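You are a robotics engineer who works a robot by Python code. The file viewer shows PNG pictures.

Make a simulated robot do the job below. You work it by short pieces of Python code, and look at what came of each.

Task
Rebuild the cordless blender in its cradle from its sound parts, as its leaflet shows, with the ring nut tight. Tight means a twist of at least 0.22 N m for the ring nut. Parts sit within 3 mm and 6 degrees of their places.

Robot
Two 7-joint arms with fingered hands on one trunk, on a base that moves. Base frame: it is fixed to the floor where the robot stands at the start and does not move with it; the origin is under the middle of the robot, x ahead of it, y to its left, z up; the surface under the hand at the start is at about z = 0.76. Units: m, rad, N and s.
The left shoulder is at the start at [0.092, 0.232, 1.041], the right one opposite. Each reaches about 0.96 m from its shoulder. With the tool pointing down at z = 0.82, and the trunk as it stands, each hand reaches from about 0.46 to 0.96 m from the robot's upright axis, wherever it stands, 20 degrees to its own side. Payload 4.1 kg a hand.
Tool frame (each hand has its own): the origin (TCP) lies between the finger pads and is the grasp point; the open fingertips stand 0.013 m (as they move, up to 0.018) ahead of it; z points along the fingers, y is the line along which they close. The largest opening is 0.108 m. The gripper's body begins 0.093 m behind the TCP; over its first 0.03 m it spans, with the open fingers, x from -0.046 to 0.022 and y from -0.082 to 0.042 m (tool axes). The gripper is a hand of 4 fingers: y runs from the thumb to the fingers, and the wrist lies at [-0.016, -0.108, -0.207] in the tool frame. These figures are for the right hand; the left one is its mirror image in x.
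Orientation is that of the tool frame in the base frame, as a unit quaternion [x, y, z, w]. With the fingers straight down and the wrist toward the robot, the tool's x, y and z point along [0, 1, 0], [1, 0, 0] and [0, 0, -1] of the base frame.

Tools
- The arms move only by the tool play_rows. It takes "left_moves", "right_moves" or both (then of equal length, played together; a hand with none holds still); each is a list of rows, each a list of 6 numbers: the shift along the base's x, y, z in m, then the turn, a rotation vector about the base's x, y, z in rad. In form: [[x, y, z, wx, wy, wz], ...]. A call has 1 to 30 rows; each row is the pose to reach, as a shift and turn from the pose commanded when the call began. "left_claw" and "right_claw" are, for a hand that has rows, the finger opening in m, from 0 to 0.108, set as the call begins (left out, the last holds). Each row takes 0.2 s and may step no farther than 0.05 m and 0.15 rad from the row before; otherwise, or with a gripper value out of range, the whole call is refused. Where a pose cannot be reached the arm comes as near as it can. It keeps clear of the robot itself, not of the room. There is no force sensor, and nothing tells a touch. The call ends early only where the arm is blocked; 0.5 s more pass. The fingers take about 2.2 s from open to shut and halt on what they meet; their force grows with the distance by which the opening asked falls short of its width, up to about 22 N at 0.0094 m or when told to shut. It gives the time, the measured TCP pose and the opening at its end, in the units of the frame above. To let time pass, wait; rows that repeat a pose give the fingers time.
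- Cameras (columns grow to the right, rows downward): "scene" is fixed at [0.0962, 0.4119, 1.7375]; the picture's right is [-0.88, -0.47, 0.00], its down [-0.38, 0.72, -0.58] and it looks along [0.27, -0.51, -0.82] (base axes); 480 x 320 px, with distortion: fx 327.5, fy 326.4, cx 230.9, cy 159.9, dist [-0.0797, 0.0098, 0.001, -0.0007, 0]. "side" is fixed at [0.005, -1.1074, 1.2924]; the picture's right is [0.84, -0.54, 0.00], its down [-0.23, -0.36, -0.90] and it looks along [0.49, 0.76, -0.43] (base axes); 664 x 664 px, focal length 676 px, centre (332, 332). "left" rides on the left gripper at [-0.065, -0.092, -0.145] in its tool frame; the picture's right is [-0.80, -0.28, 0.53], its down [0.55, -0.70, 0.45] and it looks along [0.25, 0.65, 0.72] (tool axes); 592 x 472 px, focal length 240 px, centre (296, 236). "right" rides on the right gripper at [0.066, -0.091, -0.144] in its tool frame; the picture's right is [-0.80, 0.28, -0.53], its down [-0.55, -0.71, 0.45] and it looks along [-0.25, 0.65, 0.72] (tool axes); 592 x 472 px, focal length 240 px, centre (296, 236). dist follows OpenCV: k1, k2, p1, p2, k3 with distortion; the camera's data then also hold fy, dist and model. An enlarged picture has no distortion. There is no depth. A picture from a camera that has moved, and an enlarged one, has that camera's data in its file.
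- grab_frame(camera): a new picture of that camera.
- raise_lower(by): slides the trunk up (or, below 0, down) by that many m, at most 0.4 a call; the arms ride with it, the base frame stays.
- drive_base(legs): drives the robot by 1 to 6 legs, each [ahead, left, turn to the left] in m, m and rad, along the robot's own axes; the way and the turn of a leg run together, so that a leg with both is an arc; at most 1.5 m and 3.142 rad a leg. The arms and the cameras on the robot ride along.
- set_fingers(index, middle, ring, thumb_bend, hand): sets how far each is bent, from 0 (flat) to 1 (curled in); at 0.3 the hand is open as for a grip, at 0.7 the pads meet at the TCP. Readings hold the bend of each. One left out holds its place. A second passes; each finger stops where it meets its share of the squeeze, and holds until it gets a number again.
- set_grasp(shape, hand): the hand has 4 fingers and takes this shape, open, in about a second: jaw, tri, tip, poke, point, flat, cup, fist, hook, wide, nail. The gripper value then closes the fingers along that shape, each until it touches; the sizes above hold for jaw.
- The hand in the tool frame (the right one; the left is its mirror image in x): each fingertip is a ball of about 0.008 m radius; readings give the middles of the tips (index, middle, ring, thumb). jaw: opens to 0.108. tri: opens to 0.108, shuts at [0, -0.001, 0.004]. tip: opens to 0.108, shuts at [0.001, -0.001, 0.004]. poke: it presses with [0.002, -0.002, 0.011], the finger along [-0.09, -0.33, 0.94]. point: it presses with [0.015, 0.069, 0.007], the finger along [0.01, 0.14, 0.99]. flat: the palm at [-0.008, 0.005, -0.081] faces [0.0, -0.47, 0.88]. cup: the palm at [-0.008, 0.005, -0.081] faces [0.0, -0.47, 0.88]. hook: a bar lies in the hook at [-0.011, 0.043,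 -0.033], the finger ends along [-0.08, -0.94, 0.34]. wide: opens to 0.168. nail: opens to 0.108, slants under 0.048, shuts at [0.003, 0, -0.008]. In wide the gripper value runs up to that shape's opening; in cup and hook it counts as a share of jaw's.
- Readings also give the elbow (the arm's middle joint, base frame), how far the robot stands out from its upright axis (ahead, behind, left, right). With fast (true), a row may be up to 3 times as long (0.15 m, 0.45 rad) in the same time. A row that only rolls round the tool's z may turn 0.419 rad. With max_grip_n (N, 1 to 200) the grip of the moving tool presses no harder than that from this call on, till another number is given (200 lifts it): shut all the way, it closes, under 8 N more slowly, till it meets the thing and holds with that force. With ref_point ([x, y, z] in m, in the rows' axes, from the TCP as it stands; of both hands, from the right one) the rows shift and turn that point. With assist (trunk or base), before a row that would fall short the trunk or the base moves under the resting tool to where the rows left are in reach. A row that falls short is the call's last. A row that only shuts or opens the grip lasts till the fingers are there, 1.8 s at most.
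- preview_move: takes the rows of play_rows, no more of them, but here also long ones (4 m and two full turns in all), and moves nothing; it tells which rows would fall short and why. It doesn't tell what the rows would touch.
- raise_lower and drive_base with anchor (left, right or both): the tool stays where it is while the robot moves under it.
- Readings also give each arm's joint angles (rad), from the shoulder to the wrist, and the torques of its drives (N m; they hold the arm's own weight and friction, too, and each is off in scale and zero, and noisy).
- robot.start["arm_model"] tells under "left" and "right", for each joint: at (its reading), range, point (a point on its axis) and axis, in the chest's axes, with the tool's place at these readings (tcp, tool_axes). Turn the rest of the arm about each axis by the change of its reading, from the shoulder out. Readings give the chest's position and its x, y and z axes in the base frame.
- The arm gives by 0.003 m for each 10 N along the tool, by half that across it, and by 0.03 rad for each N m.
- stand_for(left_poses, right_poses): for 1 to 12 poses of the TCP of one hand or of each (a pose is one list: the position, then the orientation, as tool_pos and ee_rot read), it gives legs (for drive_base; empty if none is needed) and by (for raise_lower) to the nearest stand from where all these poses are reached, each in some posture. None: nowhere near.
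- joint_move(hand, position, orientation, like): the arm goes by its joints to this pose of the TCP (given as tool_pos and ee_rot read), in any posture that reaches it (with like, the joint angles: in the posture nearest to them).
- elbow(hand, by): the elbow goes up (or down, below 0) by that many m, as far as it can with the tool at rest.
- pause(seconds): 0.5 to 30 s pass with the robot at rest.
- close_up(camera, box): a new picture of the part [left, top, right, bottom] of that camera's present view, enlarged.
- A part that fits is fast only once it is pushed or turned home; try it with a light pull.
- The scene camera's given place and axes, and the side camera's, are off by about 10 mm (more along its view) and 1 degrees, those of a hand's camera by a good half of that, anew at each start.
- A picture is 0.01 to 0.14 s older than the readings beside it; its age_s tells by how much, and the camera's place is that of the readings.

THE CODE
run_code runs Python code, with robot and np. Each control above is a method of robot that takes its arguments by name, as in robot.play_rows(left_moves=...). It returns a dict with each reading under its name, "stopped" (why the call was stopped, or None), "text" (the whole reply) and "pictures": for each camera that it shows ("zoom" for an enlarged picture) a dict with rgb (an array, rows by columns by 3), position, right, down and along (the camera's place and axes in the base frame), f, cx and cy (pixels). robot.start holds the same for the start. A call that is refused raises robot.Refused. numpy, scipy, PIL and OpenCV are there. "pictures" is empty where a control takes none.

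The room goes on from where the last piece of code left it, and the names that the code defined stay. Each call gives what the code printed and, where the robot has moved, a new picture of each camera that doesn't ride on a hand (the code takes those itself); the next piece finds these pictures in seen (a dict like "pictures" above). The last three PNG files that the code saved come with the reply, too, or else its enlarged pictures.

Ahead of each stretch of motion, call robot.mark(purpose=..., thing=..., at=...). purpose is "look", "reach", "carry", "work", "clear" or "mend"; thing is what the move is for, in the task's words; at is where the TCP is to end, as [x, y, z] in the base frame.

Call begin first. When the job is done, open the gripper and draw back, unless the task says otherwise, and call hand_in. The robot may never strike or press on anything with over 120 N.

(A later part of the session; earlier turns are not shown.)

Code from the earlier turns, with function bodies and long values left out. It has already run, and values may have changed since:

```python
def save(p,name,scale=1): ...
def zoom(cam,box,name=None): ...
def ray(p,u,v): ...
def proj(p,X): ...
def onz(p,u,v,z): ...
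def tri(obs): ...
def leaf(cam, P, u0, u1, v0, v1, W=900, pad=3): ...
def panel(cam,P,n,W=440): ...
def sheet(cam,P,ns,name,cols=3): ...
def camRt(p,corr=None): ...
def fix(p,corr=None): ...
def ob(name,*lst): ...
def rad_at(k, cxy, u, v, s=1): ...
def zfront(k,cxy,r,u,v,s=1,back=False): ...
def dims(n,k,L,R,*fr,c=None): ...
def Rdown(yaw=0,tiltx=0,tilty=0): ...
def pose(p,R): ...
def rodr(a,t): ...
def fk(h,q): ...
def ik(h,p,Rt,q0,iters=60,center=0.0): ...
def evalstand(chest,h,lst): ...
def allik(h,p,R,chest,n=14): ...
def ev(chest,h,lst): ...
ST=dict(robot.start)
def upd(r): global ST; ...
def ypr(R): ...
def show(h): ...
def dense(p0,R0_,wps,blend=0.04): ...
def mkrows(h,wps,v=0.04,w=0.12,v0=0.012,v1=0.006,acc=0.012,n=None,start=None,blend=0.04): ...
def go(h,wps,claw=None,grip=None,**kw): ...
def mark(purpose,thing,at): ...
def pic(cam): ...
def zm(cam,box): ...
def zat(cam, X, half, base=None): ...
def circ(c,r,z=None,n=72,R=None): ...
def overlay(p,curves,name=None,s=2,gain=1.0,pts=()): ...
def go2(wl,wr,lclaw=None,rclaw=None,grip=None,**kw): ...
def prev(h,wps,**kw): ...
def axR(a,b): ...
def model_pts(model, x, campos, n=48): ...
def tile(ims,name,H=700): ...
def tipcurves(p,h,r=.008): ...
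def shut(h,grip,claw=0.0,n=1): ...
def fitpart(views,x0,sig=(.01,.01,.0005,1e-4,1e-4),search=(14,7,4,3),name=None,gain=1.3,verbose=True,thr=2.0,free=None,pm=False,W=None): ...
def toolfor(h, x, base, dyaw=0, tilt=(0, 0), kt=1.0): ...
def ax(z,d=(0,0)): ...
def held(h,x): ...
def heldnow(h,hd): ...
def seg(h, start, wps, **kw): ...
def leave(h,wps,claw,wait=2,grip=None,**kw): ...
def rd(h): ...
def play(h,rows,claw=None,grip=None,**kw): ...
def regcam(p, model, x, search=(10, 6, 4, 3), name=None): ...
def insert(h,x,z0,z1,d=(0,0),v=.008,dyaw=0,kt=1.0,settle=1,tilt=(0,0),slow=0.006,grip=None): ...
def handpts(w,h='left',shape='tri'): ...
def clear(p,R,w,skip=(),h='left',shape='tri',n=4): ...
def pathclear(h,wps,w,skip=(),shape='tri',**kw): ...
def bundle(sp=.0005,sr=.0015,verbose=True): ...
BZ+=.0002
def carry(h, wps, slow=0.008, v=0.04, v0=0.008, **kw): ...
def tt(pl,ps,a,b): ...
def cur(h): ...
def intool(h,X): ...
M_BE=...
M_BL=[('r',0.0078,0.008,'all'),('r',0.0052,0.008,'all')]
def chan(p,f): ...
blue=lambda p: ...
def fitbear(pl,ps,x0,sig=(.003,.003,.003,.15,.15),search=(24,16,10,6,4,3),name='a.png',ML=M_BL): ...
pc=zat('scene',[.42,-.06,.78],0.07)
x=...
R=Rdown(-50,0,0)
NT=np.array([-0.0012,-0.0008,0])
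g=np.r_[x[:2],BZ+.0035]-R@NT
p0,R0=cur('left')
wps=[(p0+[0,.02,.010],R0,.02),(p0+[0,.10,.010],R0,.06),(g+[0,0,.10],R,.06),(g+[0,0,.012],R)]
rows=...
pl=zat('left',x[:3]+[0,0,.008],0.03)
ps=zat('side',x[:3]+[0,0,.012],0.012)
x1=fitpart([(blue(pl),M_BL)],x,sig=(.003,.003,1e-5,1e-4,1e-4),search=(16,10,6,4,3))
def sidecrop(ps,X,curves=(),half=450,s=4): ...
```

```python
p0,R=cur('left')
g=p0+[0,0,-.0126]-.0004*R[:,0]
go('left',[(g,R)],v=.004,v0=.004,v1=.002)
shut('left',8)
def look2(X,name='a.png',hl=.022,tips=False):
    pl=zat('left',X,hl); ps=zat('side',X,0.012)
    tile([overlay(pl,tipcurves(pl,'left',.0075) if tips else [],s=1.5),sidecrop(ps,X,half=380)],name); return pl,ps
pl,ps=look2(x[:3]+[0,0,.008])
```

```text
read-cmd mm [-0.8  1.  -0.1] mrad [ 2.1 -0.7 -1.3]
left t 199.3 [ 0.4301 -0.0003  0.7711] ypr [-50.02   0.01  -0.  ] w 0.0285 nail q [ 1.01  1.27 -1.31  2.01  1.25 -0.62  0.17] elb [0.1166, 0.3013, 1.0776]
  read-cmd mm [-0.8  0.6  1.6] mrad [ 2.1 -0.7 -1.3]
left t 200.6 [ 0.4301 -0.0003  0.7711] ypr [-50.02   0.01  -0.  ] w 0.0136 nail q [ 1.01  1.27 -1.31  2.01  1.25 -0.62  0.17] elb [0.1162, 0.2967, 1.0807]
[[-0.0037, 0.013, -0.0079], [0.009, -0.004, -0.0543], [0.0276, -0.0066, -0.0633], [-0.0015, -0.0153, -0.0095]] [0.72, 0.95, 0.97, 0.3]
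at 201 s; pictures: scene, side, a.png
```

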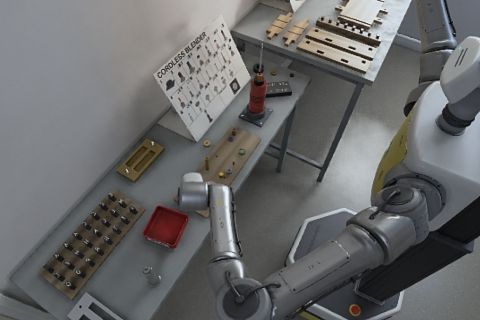

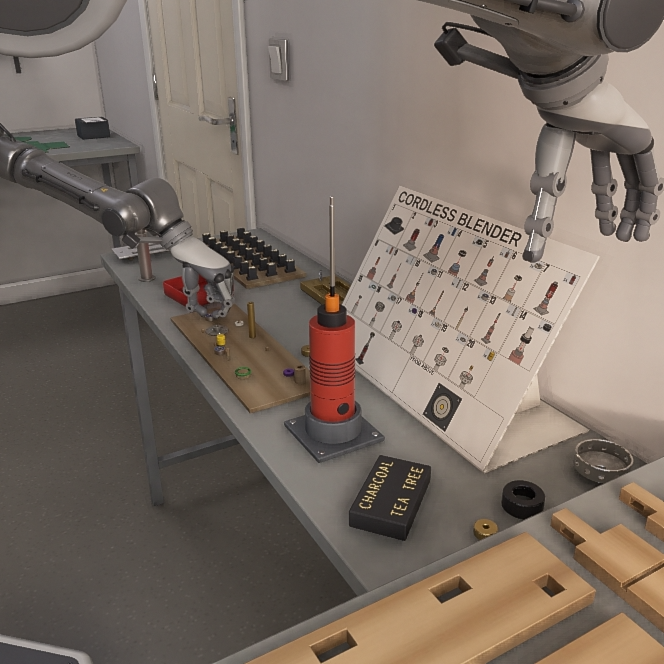

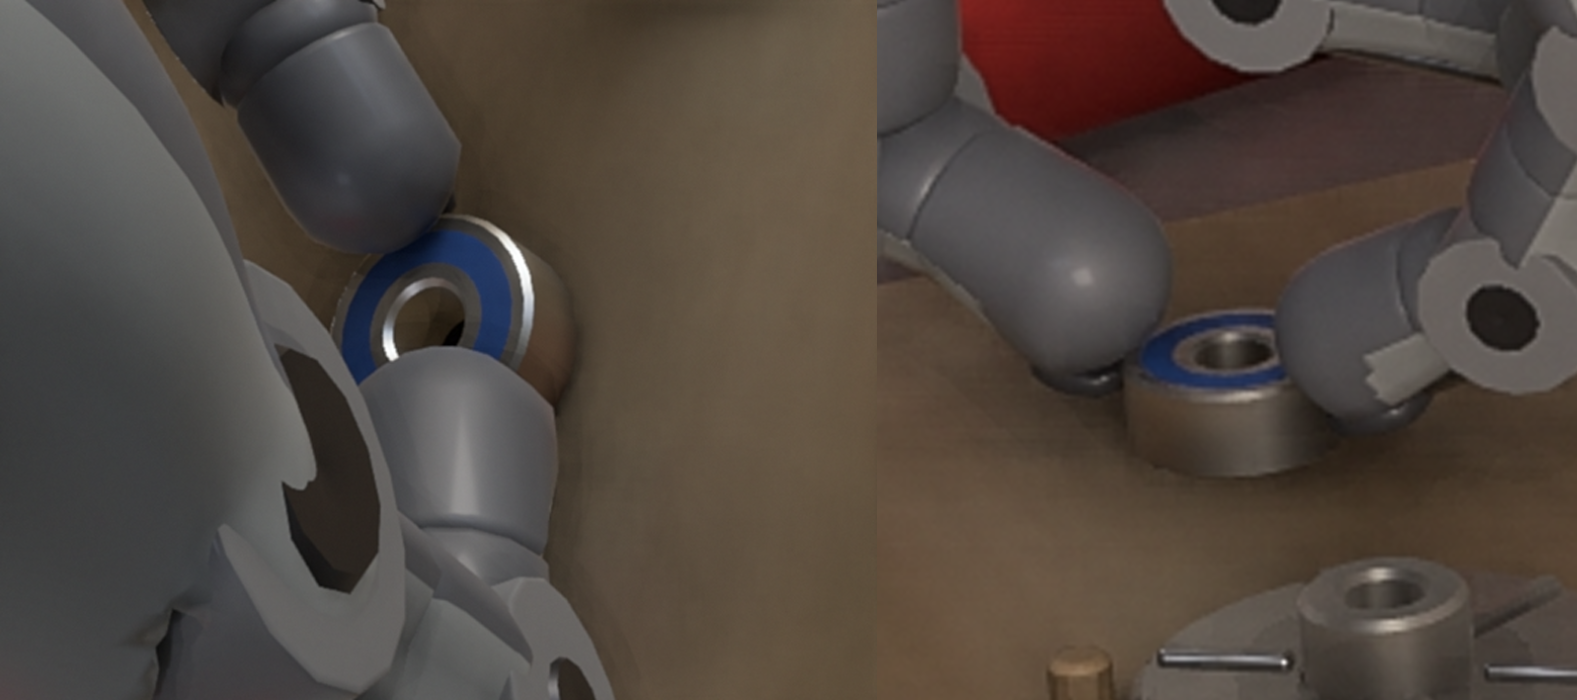

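```python
play('left',[[0,0,.003,0,0,0],[0,0,.007,0,0,0],[0,0,.011,0,0,0],[0,0,.014,0,0,0]]); show('left'); print(ST['left_fingertips'])
pl,ps=look2(x[:3]+[0,0,.02],'b.png')
xh=fitbear(pl,ps,np.r_[x1[:2],BZ+.012,0,0],search=(20,14,10,6,4,3)); print(intool('left',xh)); hd0=held('left',xh); print(hd0)
```

```text
read-cmd mm [-1.  -0.1  2.1] mrad [ 2.1 -0.7 -1.3]
left t 201.8 [ 0.4301 -0.0003  0.7851] ypr [-50.02   0.01  -0.  ] w 0.0117 nail q [ 1.03  1.29 -1.3   2.03  1.28 -0.64  0.17] elb [0.1141, 0.3048, 1.0877]
[[-0.0032, 0.0144, -0.008], [0.0089, -0.0041, -0.0591], [0.027, -0.0064, -0.0675], [-0.0009, -0.0143, -0.0094]]
fit [ 0.4303 -0.0022  0.7806] tilt deg [ 1.47 -1.38] med px [('left', 0.39, 66), ('side', 0.85, 67)]
[-0.5  1.6  5.5 -1.1  1.6  4.5]
(array([-0.0011,  0.0016,  0.0045]), array([ 0.0041,  0.0347, -0.9994]))
at 202 s; pictures: scene, side, b.png, a.png
```

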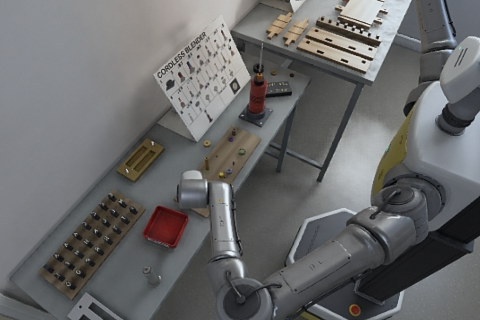

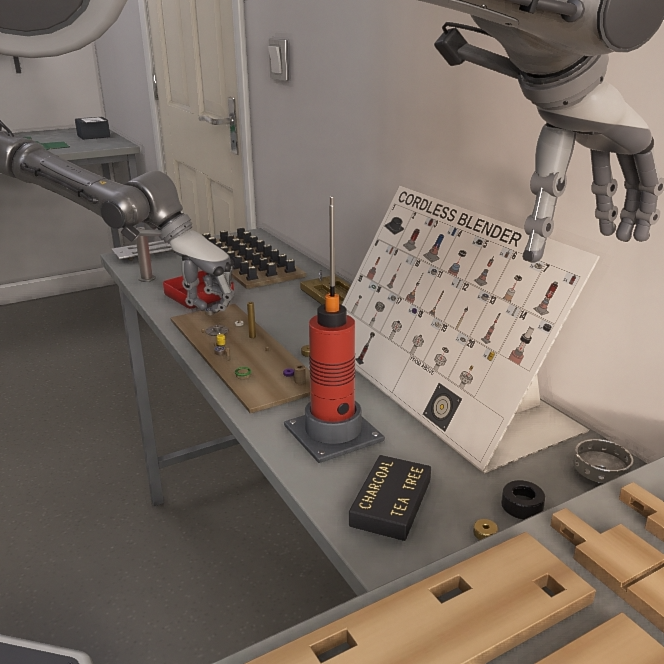

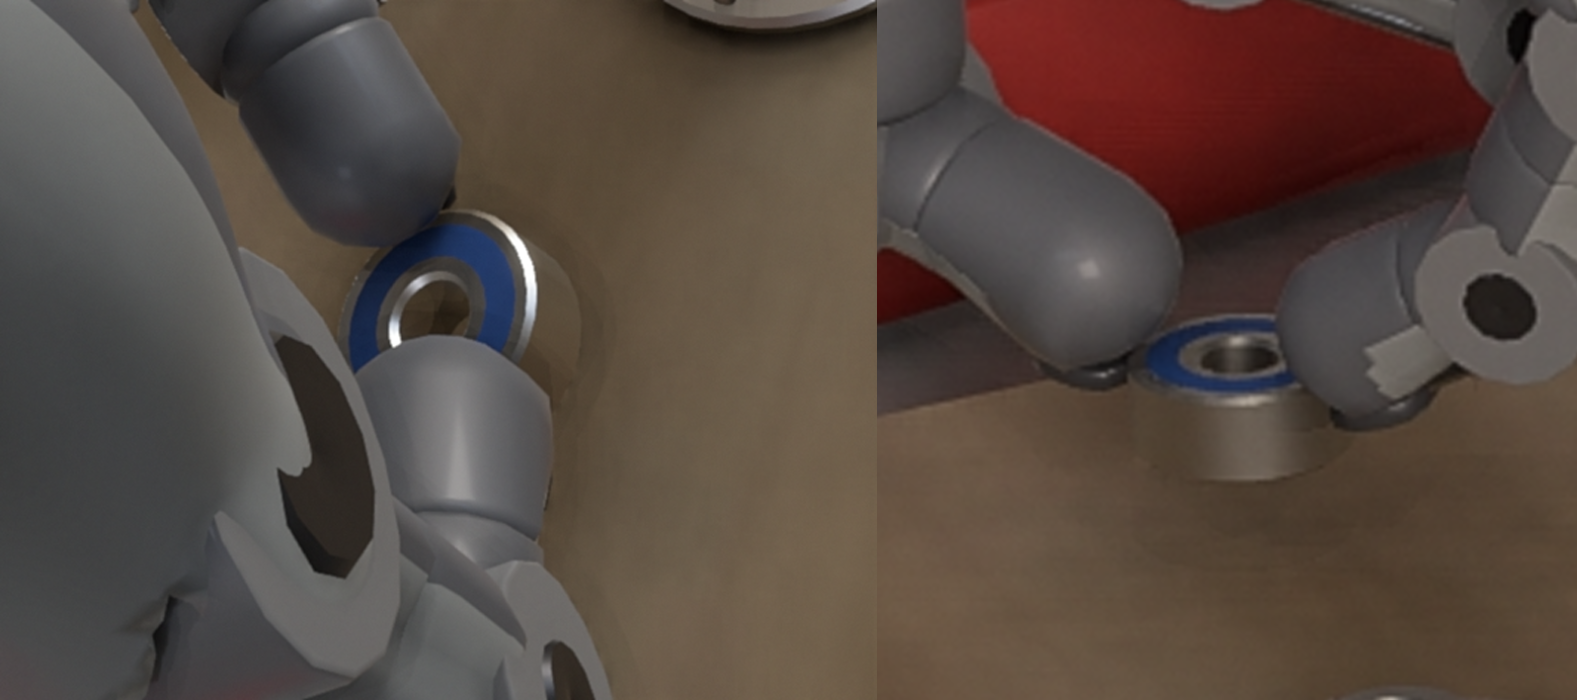

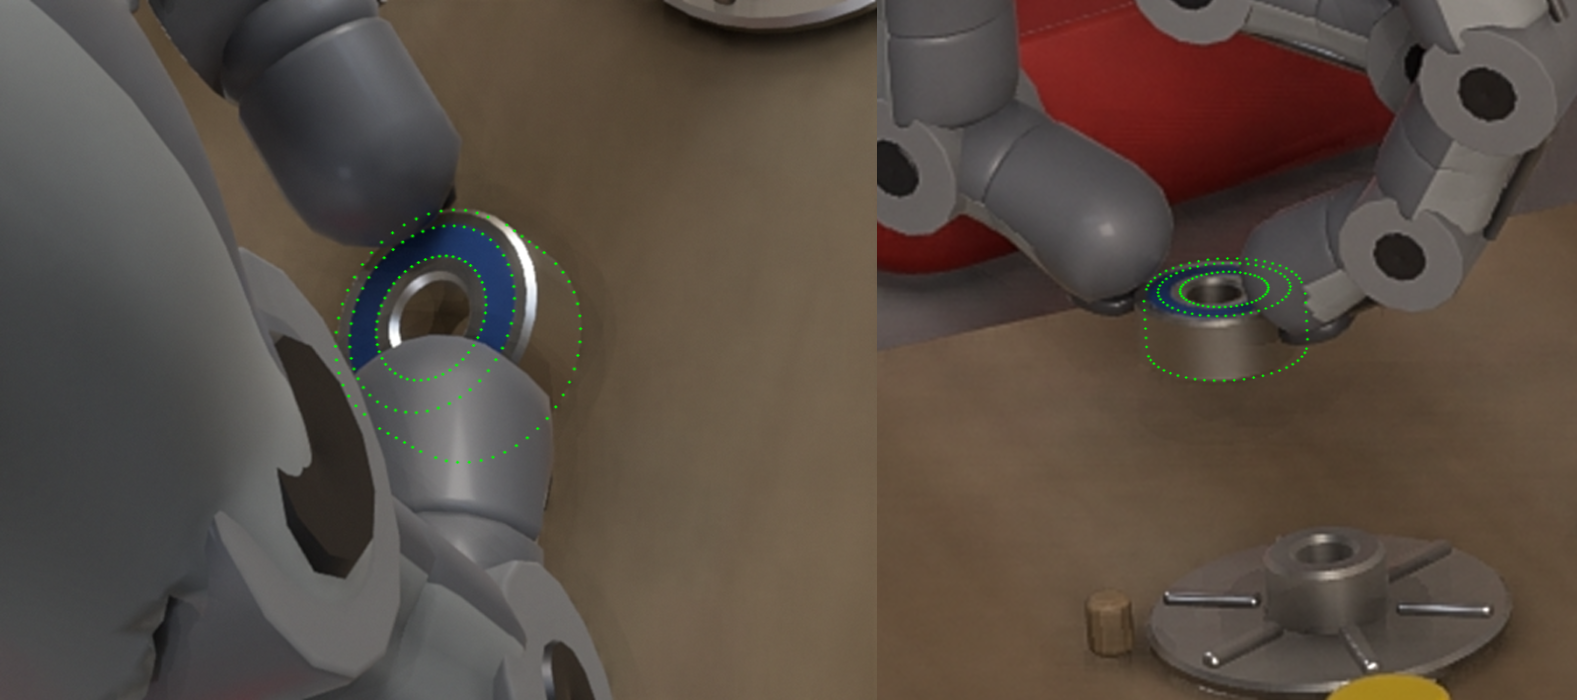

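```python
def handshot(Xt=(0,0,-.003),half=.02,h='left'):
    # the same enlarged box of the hand camera each time
    b=BOX.setdefault((h,Xt,half),None)
    if b is None:
        p_,R_=rd(h); bb=fix(pic(h)); X=p_+R_@np.array(Xt); u,v=proj(bb,X); hh=max(240*half/((X-bb['position'])@bb['along']),472/12); hw=hh*592/472
        b=BOX[(h,Xt,half)]=[u-hw,v-hh,u+hw,v+hh]
    return zm(h,b)
BOX={}
h1=handshot()
mark('carry','bearing',ax(.9672+.005))
play('left',[[0,0,.002*k,0,0,0] for k in (1,2.2,3.6,5,6.4,7.8,9,10)]); show('left'); print(ST['left_fingertips'])
h2=handshot()
def cmpb(h1,h2):
    c=[]
    for h in (h1,h2):
        m=blue(h)['rgb'][...,0]>60; yy,xx=np.nonzero(m); c.append([xx.mean(),yy.mean(),len(xx),xx.max(),yy.min()])
    print(np.round(c,1))
cmpb(h1,h2); tile([h1['rgb'],h2['rgb']],'a.png')
```

```text
read-cmd mm [-0.9 -0.   0.7] mrad [ 2.1 -0.7 -1.3]
left t 203.9 [ 0.4301 -0.0003  0.8051] ypr [-50.02   0.01  -0.  ] w 0.0105 nail q [ 1.1   1.32 -1.34  2.05  1.32 -0.64  0.17] elb [0.1129, 0.3048, 1.1084]
[[-0.0012, 0.0137, -0.0067], [0.0089, -0.0041, -0.0591], [0.027, -0.0064, -0.0675], [-0.0009, -0.0143, -0.0094]]
[[ 301.7  200.7 4028.   354.   159. ]
 [ 301.   200.3 3949.   352.   157. ]]
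at 204 s; pictures: scene, side, a.png
```

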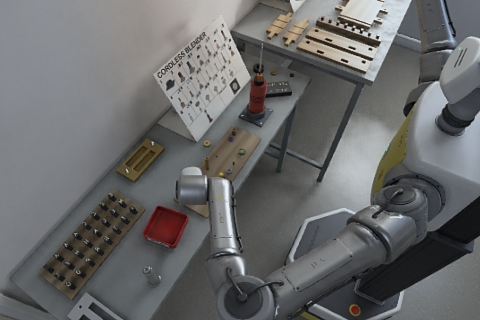

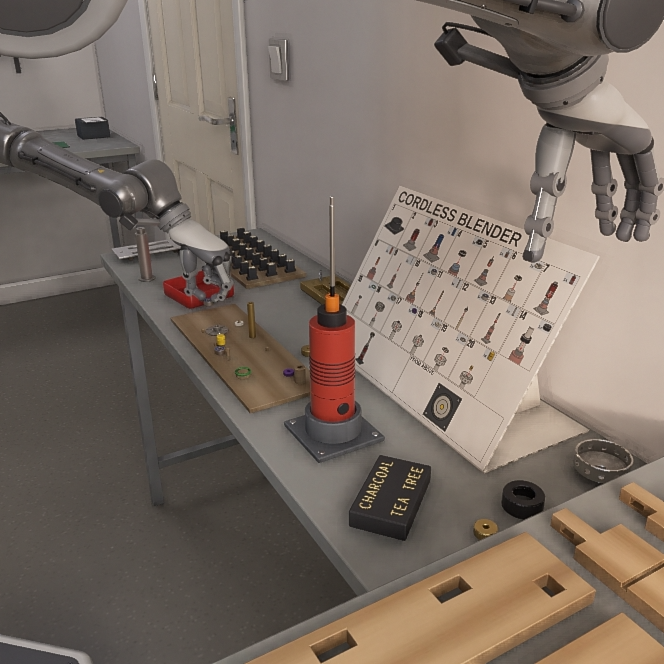

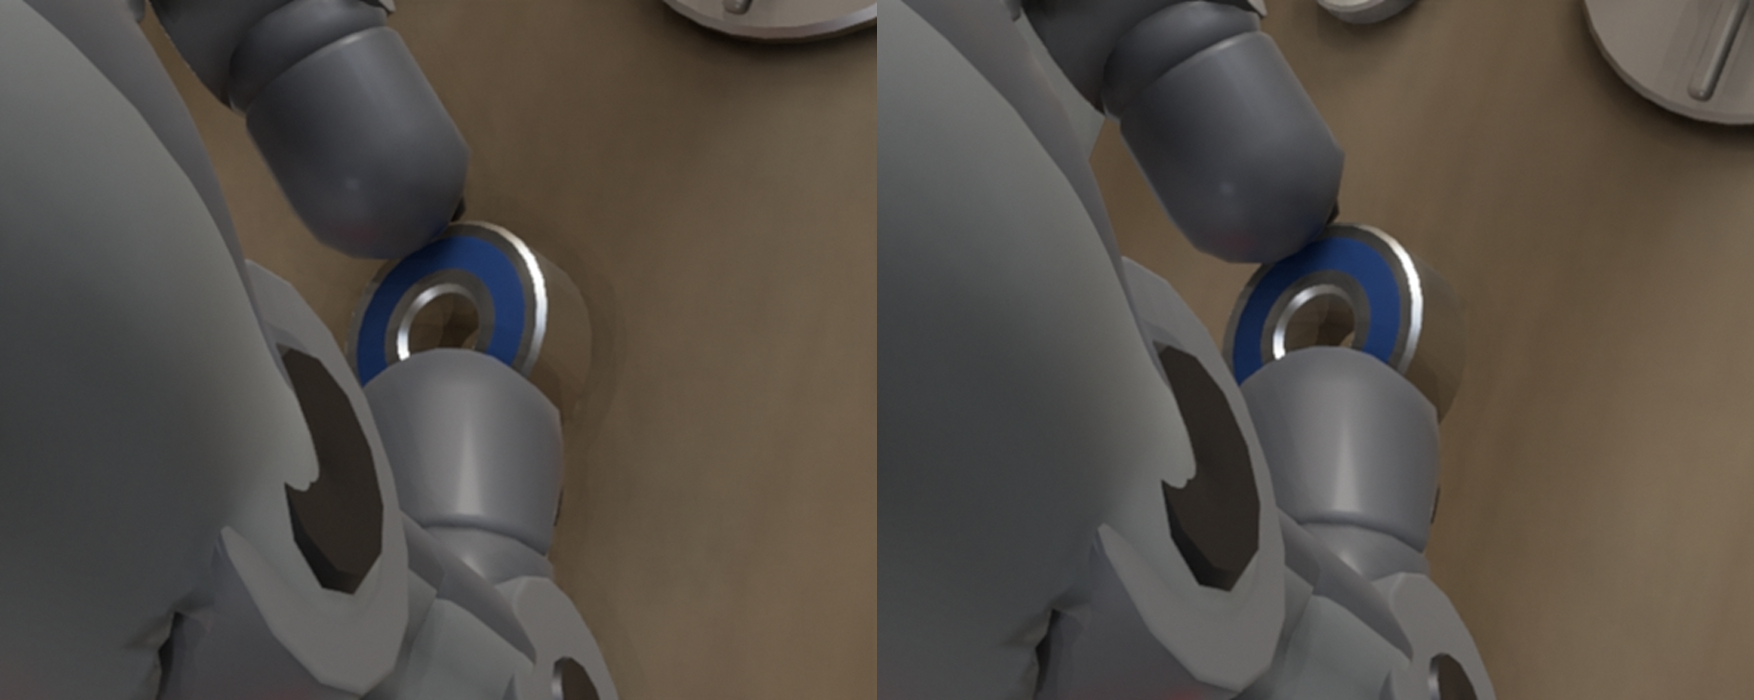

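```python
ps_old=ps; X_old=x[:3]+[0,0,.02]
ps=zat('side',X_old+[0,0,.02],0.012)
a=sidecrop(ps_old,X_old,half=420,s=8); b=sidecrop(ps,X_old+[0,0,.02],half=420,s=8)
tile([a,b],'a.png',H=840)
pl=zat('left',X_old+[0,0,.02],.022)
xh=fitbear(pl,ps,heldnow('left',hd0),search=(10,6,4,3),name='b.png'); print(intool('left',xh))
```

```text
fit [ 0.4299 -0.0009  0.7999] tilt deg [ 2.25 -1.88] med px [('left', 0.33, 64), ('side', 0.39, 71)]
[-0.1  0.4  4.8 -0.6  0.4  5.2]
at 204 s; pictures: a.png, b.png
```

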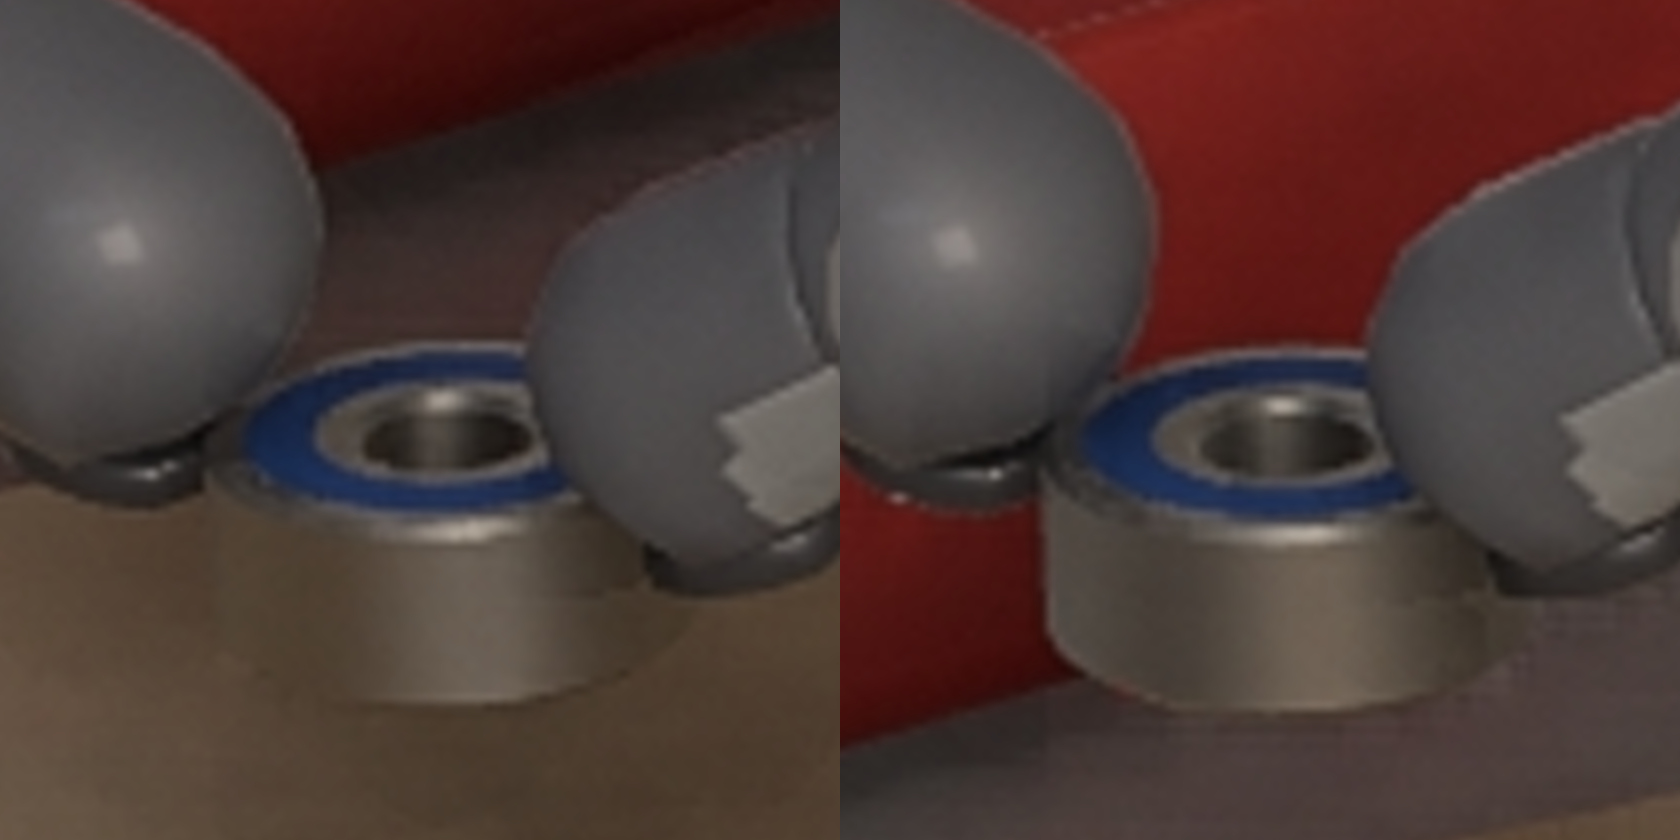

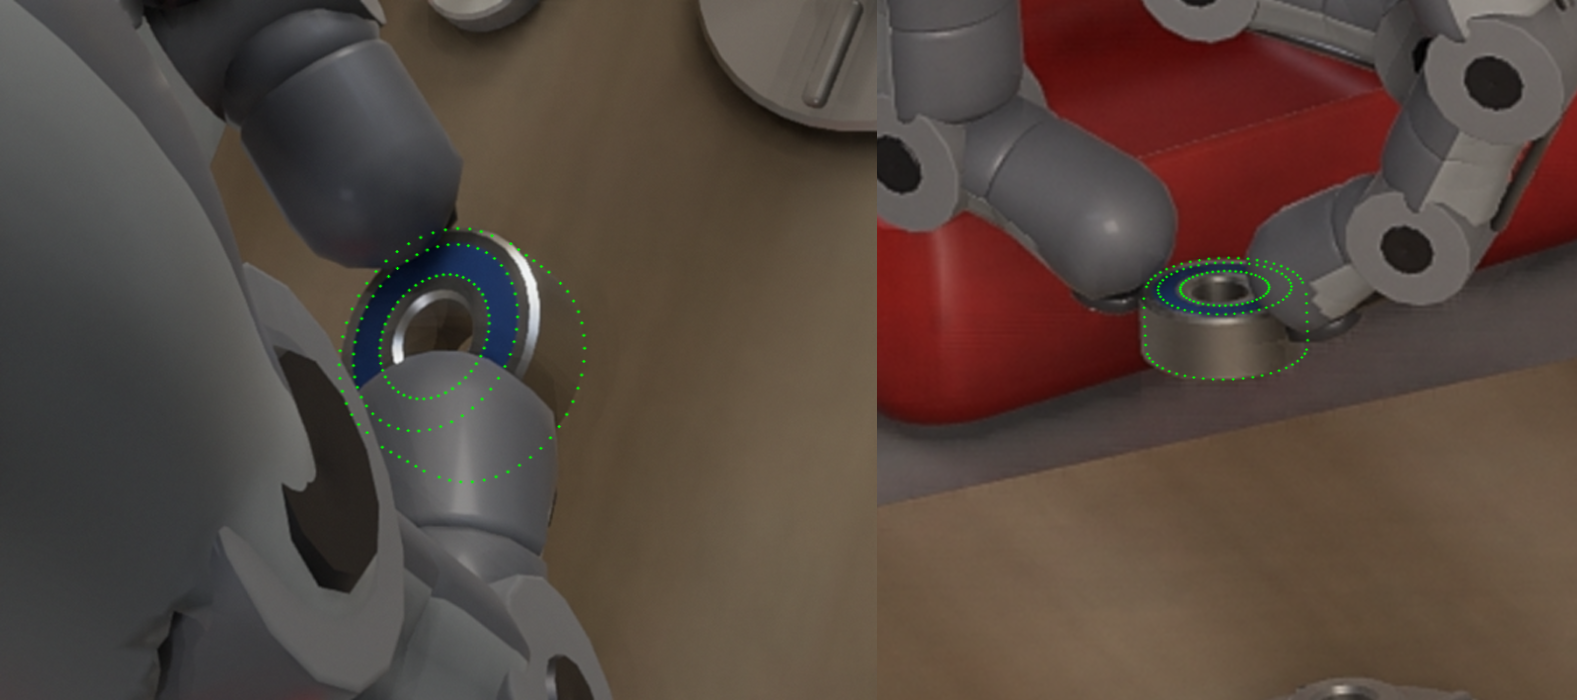

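```python
hd0=held('left',xh); print(hd0)
pc=zat('scene',[.4543,-.2997,.785],0.03); ps=zat('side',[.4543,-.2997,.785],0.03)
M_ST=[('c',.009,-.02,-.002),('r',.0088,0.,'all'),('r',.003,0.,'all')]
xst=fitpart([(ps,M_ST),(pc,M_ST)],np.r_[.4543,-.2997,.7935,0,0],sig=(.002,.002,.002,1e-4,1e-4),search=(8,6,4,3),name='a.png')
p0,R=cur('left')
w=toolfor('left',xh,xst[:3]+[0,0,.005])
wps=[(p0+[0,-.02,.052],R,.04),(w[0]+[-.005,.10,.05],w[1],.05),(w[0]+[0,0,.02],w[1],.015),w]
print(w); pathclear('left',wps,.012,shape='nail',skip=('stand',)); print(len(mkrows('left',wps,v=.035)))
```

```text
(array([-0.0006,  0.0004,  0.0052]), array([ 0.0089,  0.0501, -0.9987]))
fit [ 0.4542 -0.3     0.7938] tilt deg [-0. -0.] med px [('side', 0.96, 125), ('scene', 0.51, 126)]
(array([ 0.4542, -0.2991,  0.804 ]), array([[ 0.7661,  0.6415,  0.0391],
       [ 0.6427, -0.7655, -0.0327],
       [ 0.0089,  0.0501, -0.9987]]))
path clearance (16, 'spacer', array([ 0.438, -0.094,  0.856]))
13
at 204 s; pictures: a.png
```

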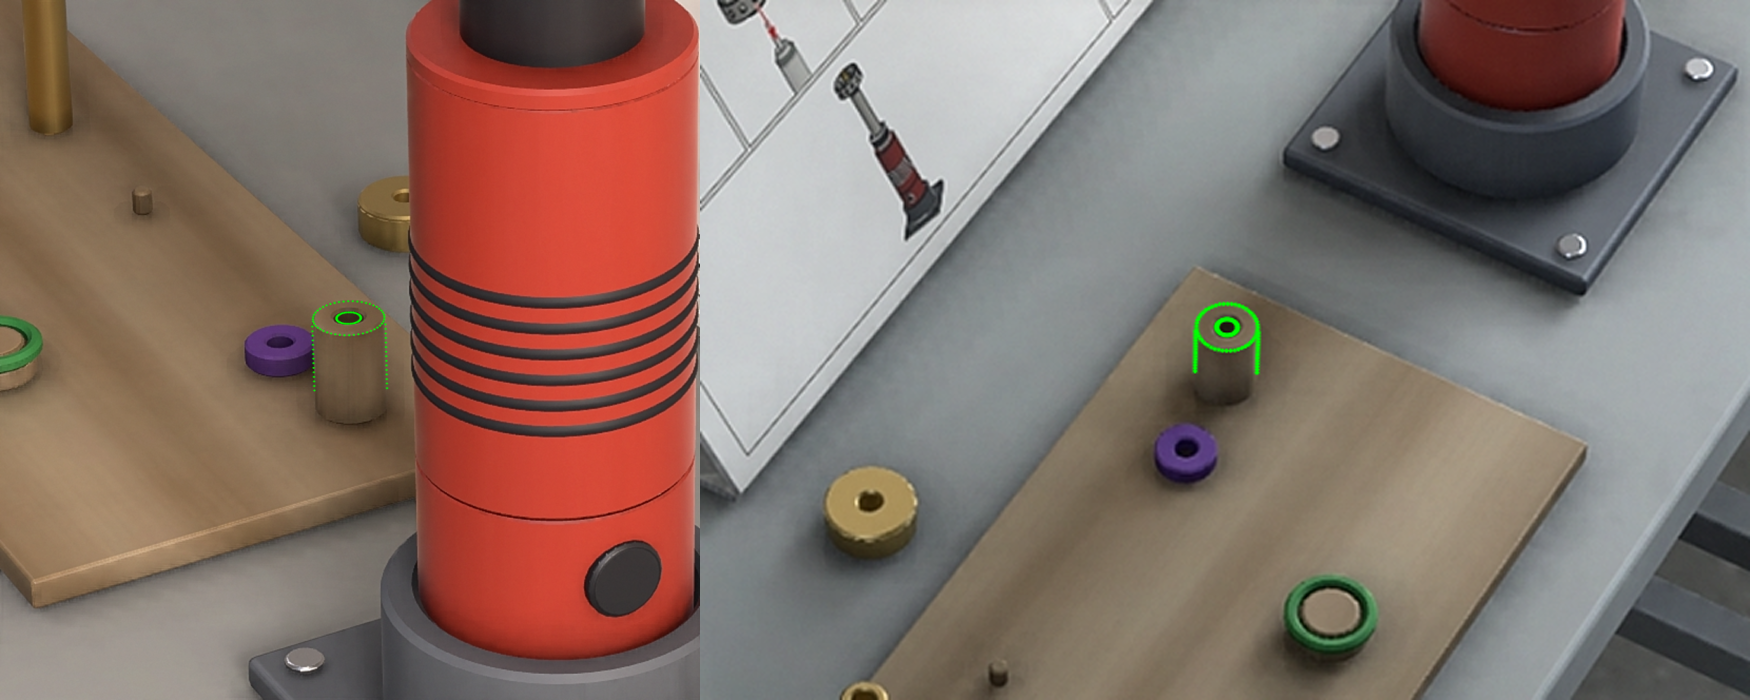

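```python
mark('mend','bearing',w[0])
w=toolfor('left',xh,xst[:3]+[0,0,.004],kt=.7)
wps=[(p0+[0,-.02,.055],R,.04),(w[0]+[-.005,.10,.055],w[1],.05),(w[0]+[0,0,.022],w[1],.012),w]
carry('left',wps,slow=.005,v=.035,v0=.006); print(ST['left_fingertips'])
h3=handshot(); cmpb(h2,h3)
xh=heldnow('left',hd0)
pl=zat('left',xh[:3]+[0,0,.004],.022); ps=zat('side',xh[:3],0.012)
xh=fitbear(pl,ps,xh,search=(14,10,6,4,3),name='b.png'); print(intool('left',xh), xh[:3]-xst[:3])
tile([h3['rgb'],sidecrop(ps,xh[:3]+[0,0,.008],half=520,s=8)],'a.png')
```

```text
read-cmd mm [-0.7 -0.9  1.8] mrad [0.3 7.1 0.5]
left t 208.3 [ 0.4543 -0.2992  0.803 ] ypr [-50.02  -2.01   0.36] w 0.012 nail q [ 1.21  0.66 -1.33  1.87  0.86 -0.92  0.74] elb [0.2567, 0.1168, 1.021]
[[-0.0026, 0.013, -0.0072], [0.0084, -0.0027, -0.0591], [0.027, -0.0064, -0.0675], [-0.0009, -0.0143, -0.0094]]
[[ 301.   200.3 3949.   352.   157. ]
 [ 302.9  201.3 3687.   352.   162. ]]
fit [ 0.4535 -0.2995  0.7979] tilt deg [ 2.54 -1.4 ] med px [('left', 0.44, 64), ('side', 0.67, 81)]
[ 0.  -1.2  5.8 -0.8 -0.4  5.1] [-0.0007  0.0004  0.0041]
at 208 s; pictures: scene, side, b.png, a.png
```

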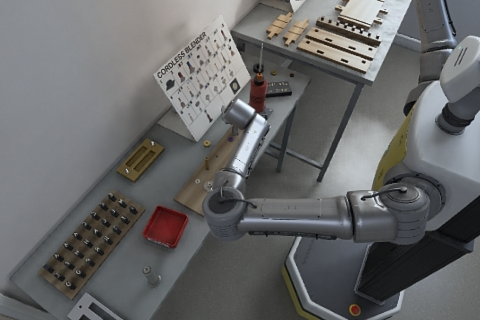

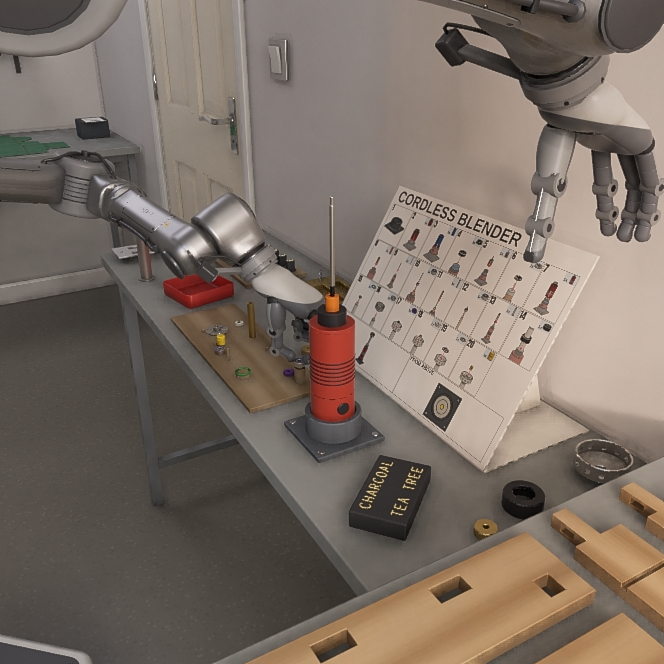

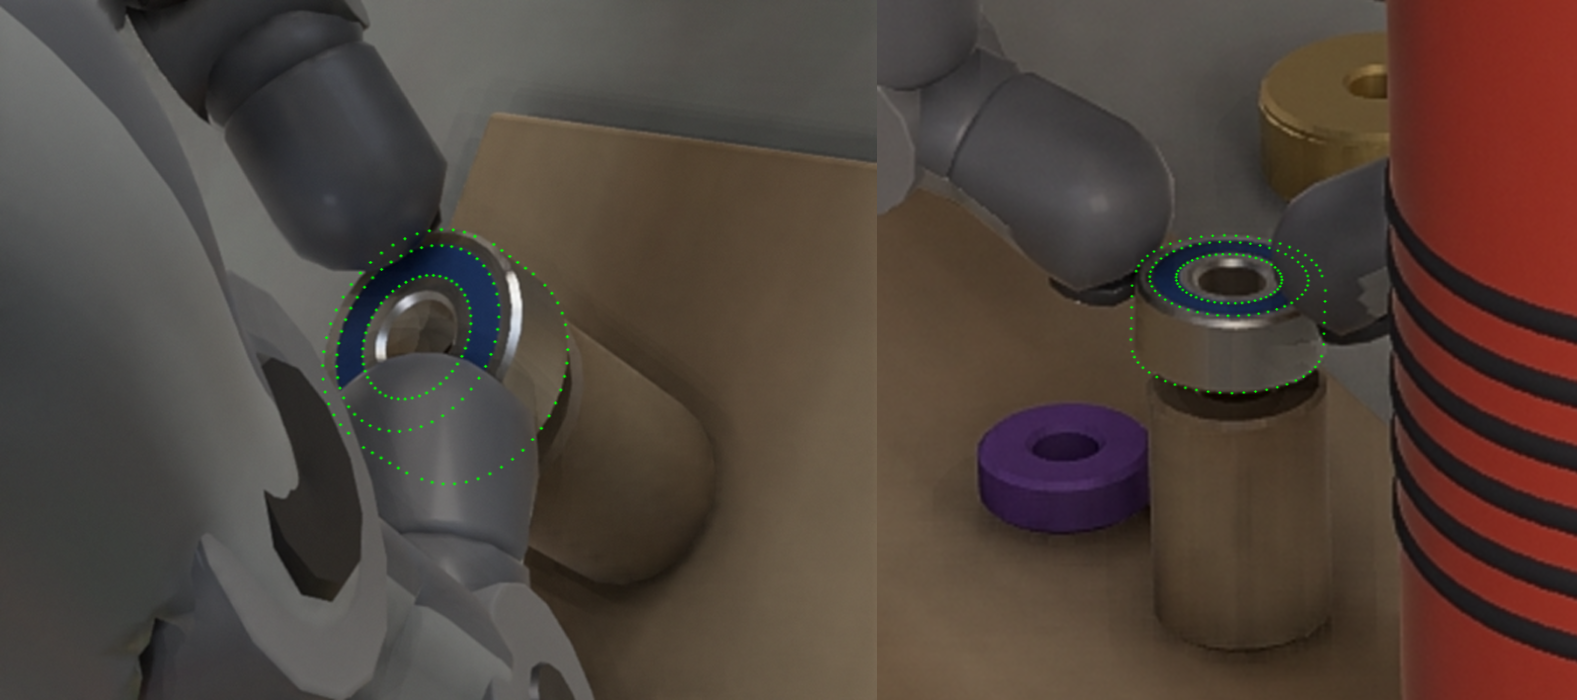

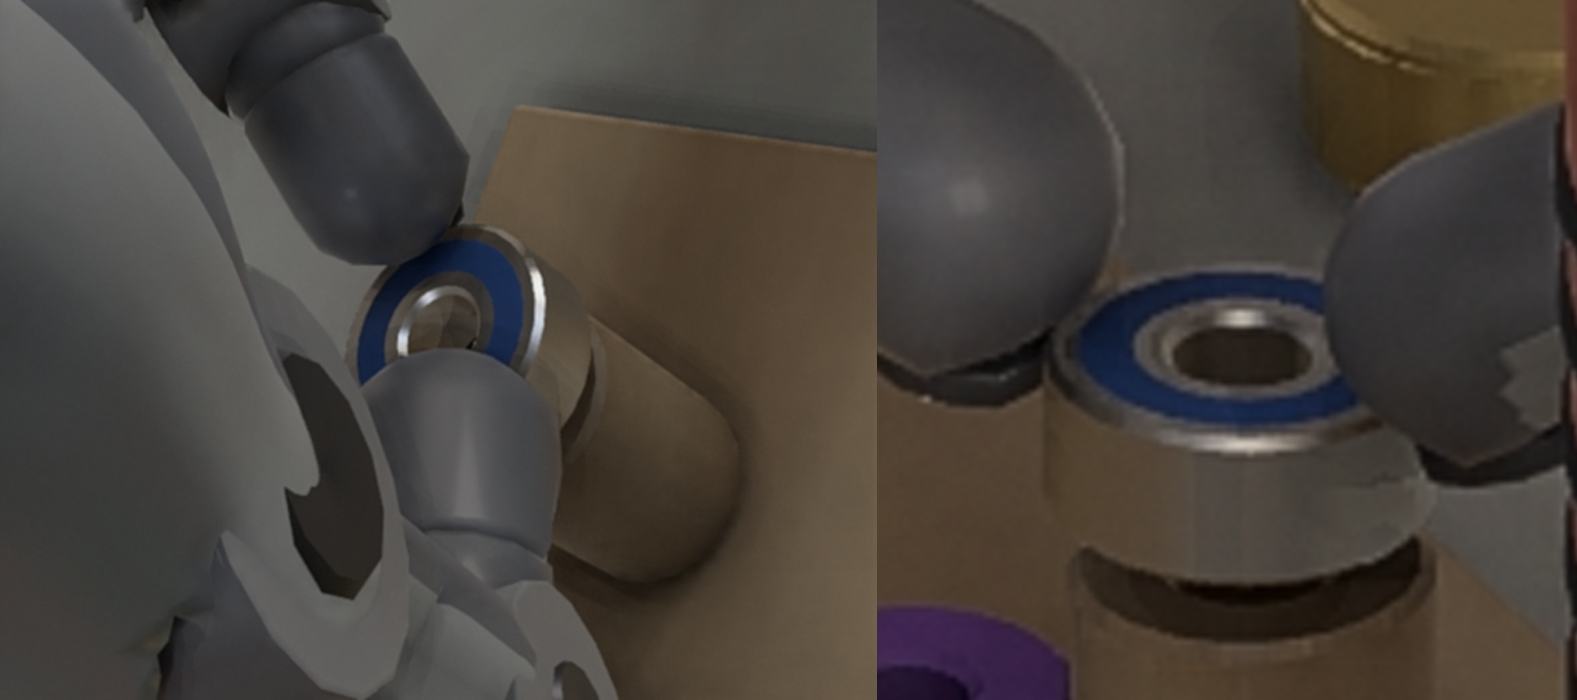

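```python
w=toolfor('left',xh,xst[:3]+[0,0,-.0007],kt=.3)
go('left',[w],v=.002,v0=.002,v1=.002)
R=Rdown(-50,-1,-21); NB=np.array([-0.0017,-0.0008,-0.0083])
g=xst[:3]+[0,0,.0042]-R@NB
leave('left',[(g,R)],claw=.028,wait=2,grip=22,v=.005,v0=.004,v1=.002,w=.1); print(ST['left_fingertips'])
pl=zat('left',xst[:3]+[0,0,.006],.025); ps=zat('side',xst[:3],0.012)
xb=fitbear(pl,ps,np.r_[xst[:3],0,0],sig=(.002,.002,.0005,.01,.01),search=(14,10,6,4,3)); print(intool('left',xb[:3]+[0,0,.004]))
```

```text
read-cmd mm [-0.4 -0.3  2.7] mrad [-1.4  4.3 -1.4]
left t 209.4 [ 0.4549 -0.2996  0.7983] ypr [-50.03  -2.82   0.67] w 0.0114 nail q [ 1.19  0.65 -1.33  1.87  0.83 -0.91  0.74] elb [0.2563, 0.1164, 1.0177]
  read-cmd mm [ 0.2 -0.1  1.1] mrad [1.6 5.1 2.2]
left t 212.0 [ 0.4538 -0.3016  0.7897] ypr [-49.63  -0.94 -21.  ] w 0.0276 nail q [ 1.19  0.68 -1.27  1.71  1.37 -0.73  0.49] elb [0.2536, 0.1218, 1.0199]
[[-0.0004, 0.0224, -0.0072], [0.0098, -0.0042, -0.0512], [0.0273, -0.0082, -0.0599], [0.0005, -0.022, -0.009]]
fit [ 0.4551 -0.2996  0.7934] tilt deg [-0.01  0.07] med px [('left', 2.14, 47), ('side', 0.38, 96)]
[-1.  -1.2 -7.9 -0.6 -0.5 -8. ]
at 212 s; pictures: scene, side, a.png
```

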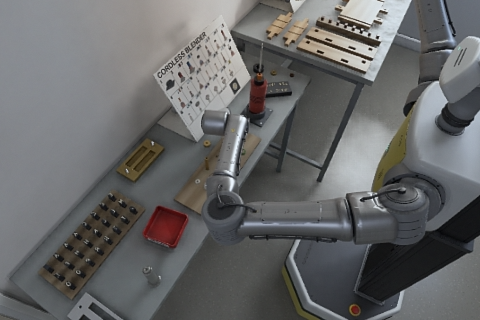

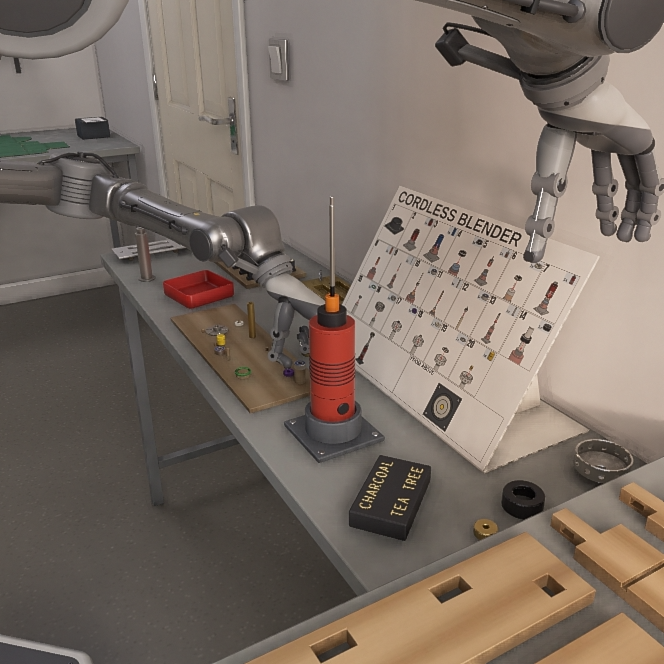

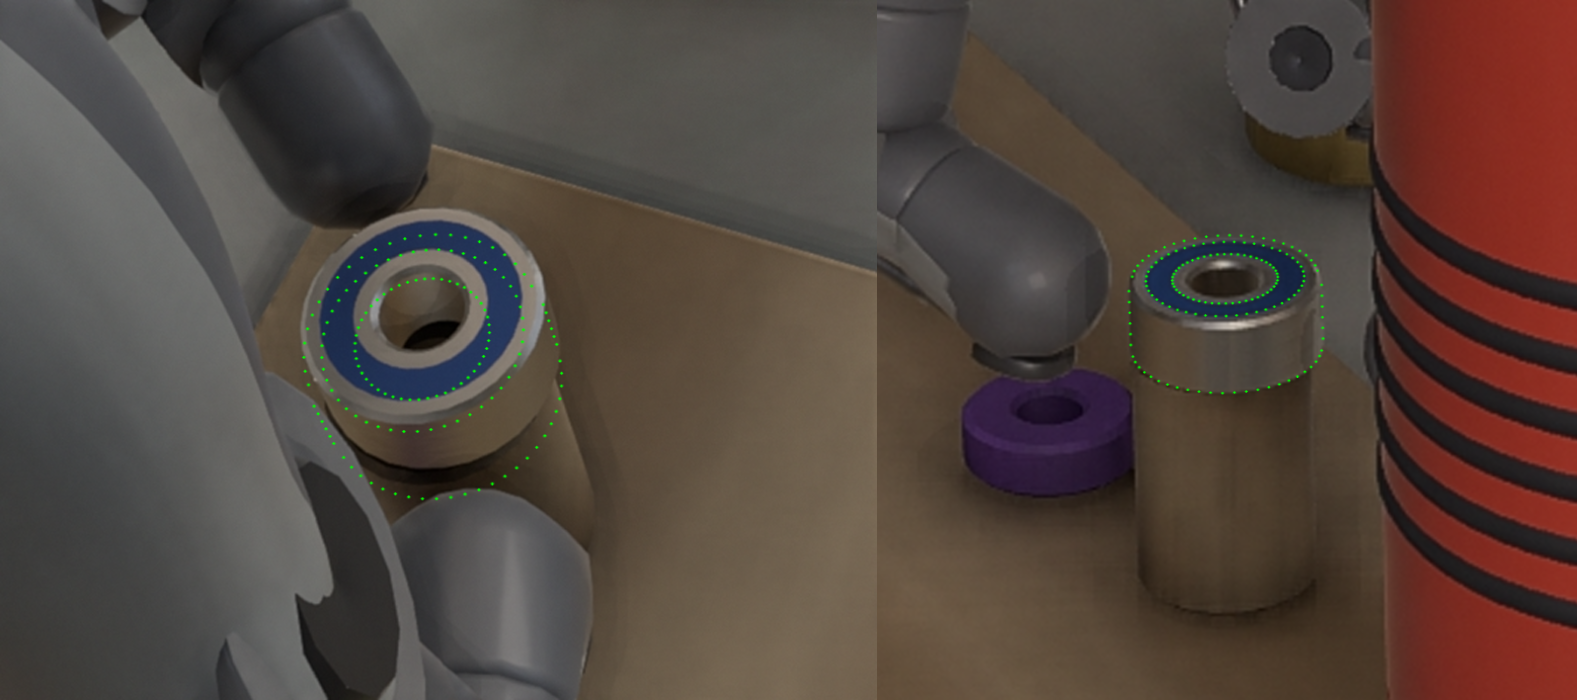

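```python
shut('left',6)
mark('carry','bearing',ax(.963))
play('left',[[0,0,.003,0,0,0],[0,0,.008,0,0,0],[0,0,.014,0,0,0],[0,0,.018,0,0,0]]); show('left'); print(ST['left_fingertips'])
X=xst[:3]+[0,0,.018]
pl=zat('left',X+[0,0,.006],.025); ps=zat('side',X,0.012)
y=fitpart([(blue(pl),M_BL)],np.r_[X+[.001,-.001,0],0,0],sig=(.003,.003,.001,.05,.05),search=(24,16,10,6,4,3))
xh=fitbear(pl,ps,y,search=(6,4,3)); print(intool('left',xh),intool('left',xh[:3]+[0,0,.004])); hd0=held('left',xh); print(hd0); h1=handshot()
```

```text
read-cmd mm [-0.1 -0.2  1.6] mrad [-0.8  0.1  3.1]
left t 213.3 [ 0.4538 -0.3016  0.7897] ypr [-49.63  -0.94 -21.  ] w 0.0134 nail q [ 1.18  0.68 -1.27  1.72  1.37 -0.73  0.49] elb [0.2539, 0.1232, 1.0188]
[[-0.0019, 0.0145, -0.0077], [0.0106, -0.004, -0.0542], [0.0269, -0.0069, -0.064], [-0.0015, -0.0144, -0.0094]] [0.72, 0.96, 0.98, 0.28]
  read-cmd mm [-0.7 -1.   1.3] mrad [-2.6 -0.6  3.5]
left t 214.5 [ 0.4538 -0.3016  0.8077] ypr [-49.63  -0.94 -21.  ] w 0.0143 nail q [ 1.2   0.69 -1.26  1.73  1.38 -0.75  0.5 ] elb [0.2533, 0.1242, 1.0273]
[[-0.0019, 0.0145, -0.0077], [0.0088, -0.004, -0.0593], [0.0271, -0.0054, -0.0668], [-0.0015, -0.0144, -0.0094]]
fit [ 0.454  -0.3018  0.8122] tilt deg [-1.    0.29] med px [('left', 0.57, 96)]
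fit [ 0.4541 -0.302   0.8119] tilt deg [-1.09  0.59] med px [('left', 0.58, 96), ('side', 0.39, 96)]
[-0.6 -0.2 -4.1 -1.5  0.6 -3.9] [-2.  -0.1 -7.8 -3.   0.7 -7.7]
(array([-0.0015,  0.0006, -0.0039]), array([-0.3658, -0.0037, -0.9307]))
at 214 s; pictures: scene, side, a.png
```

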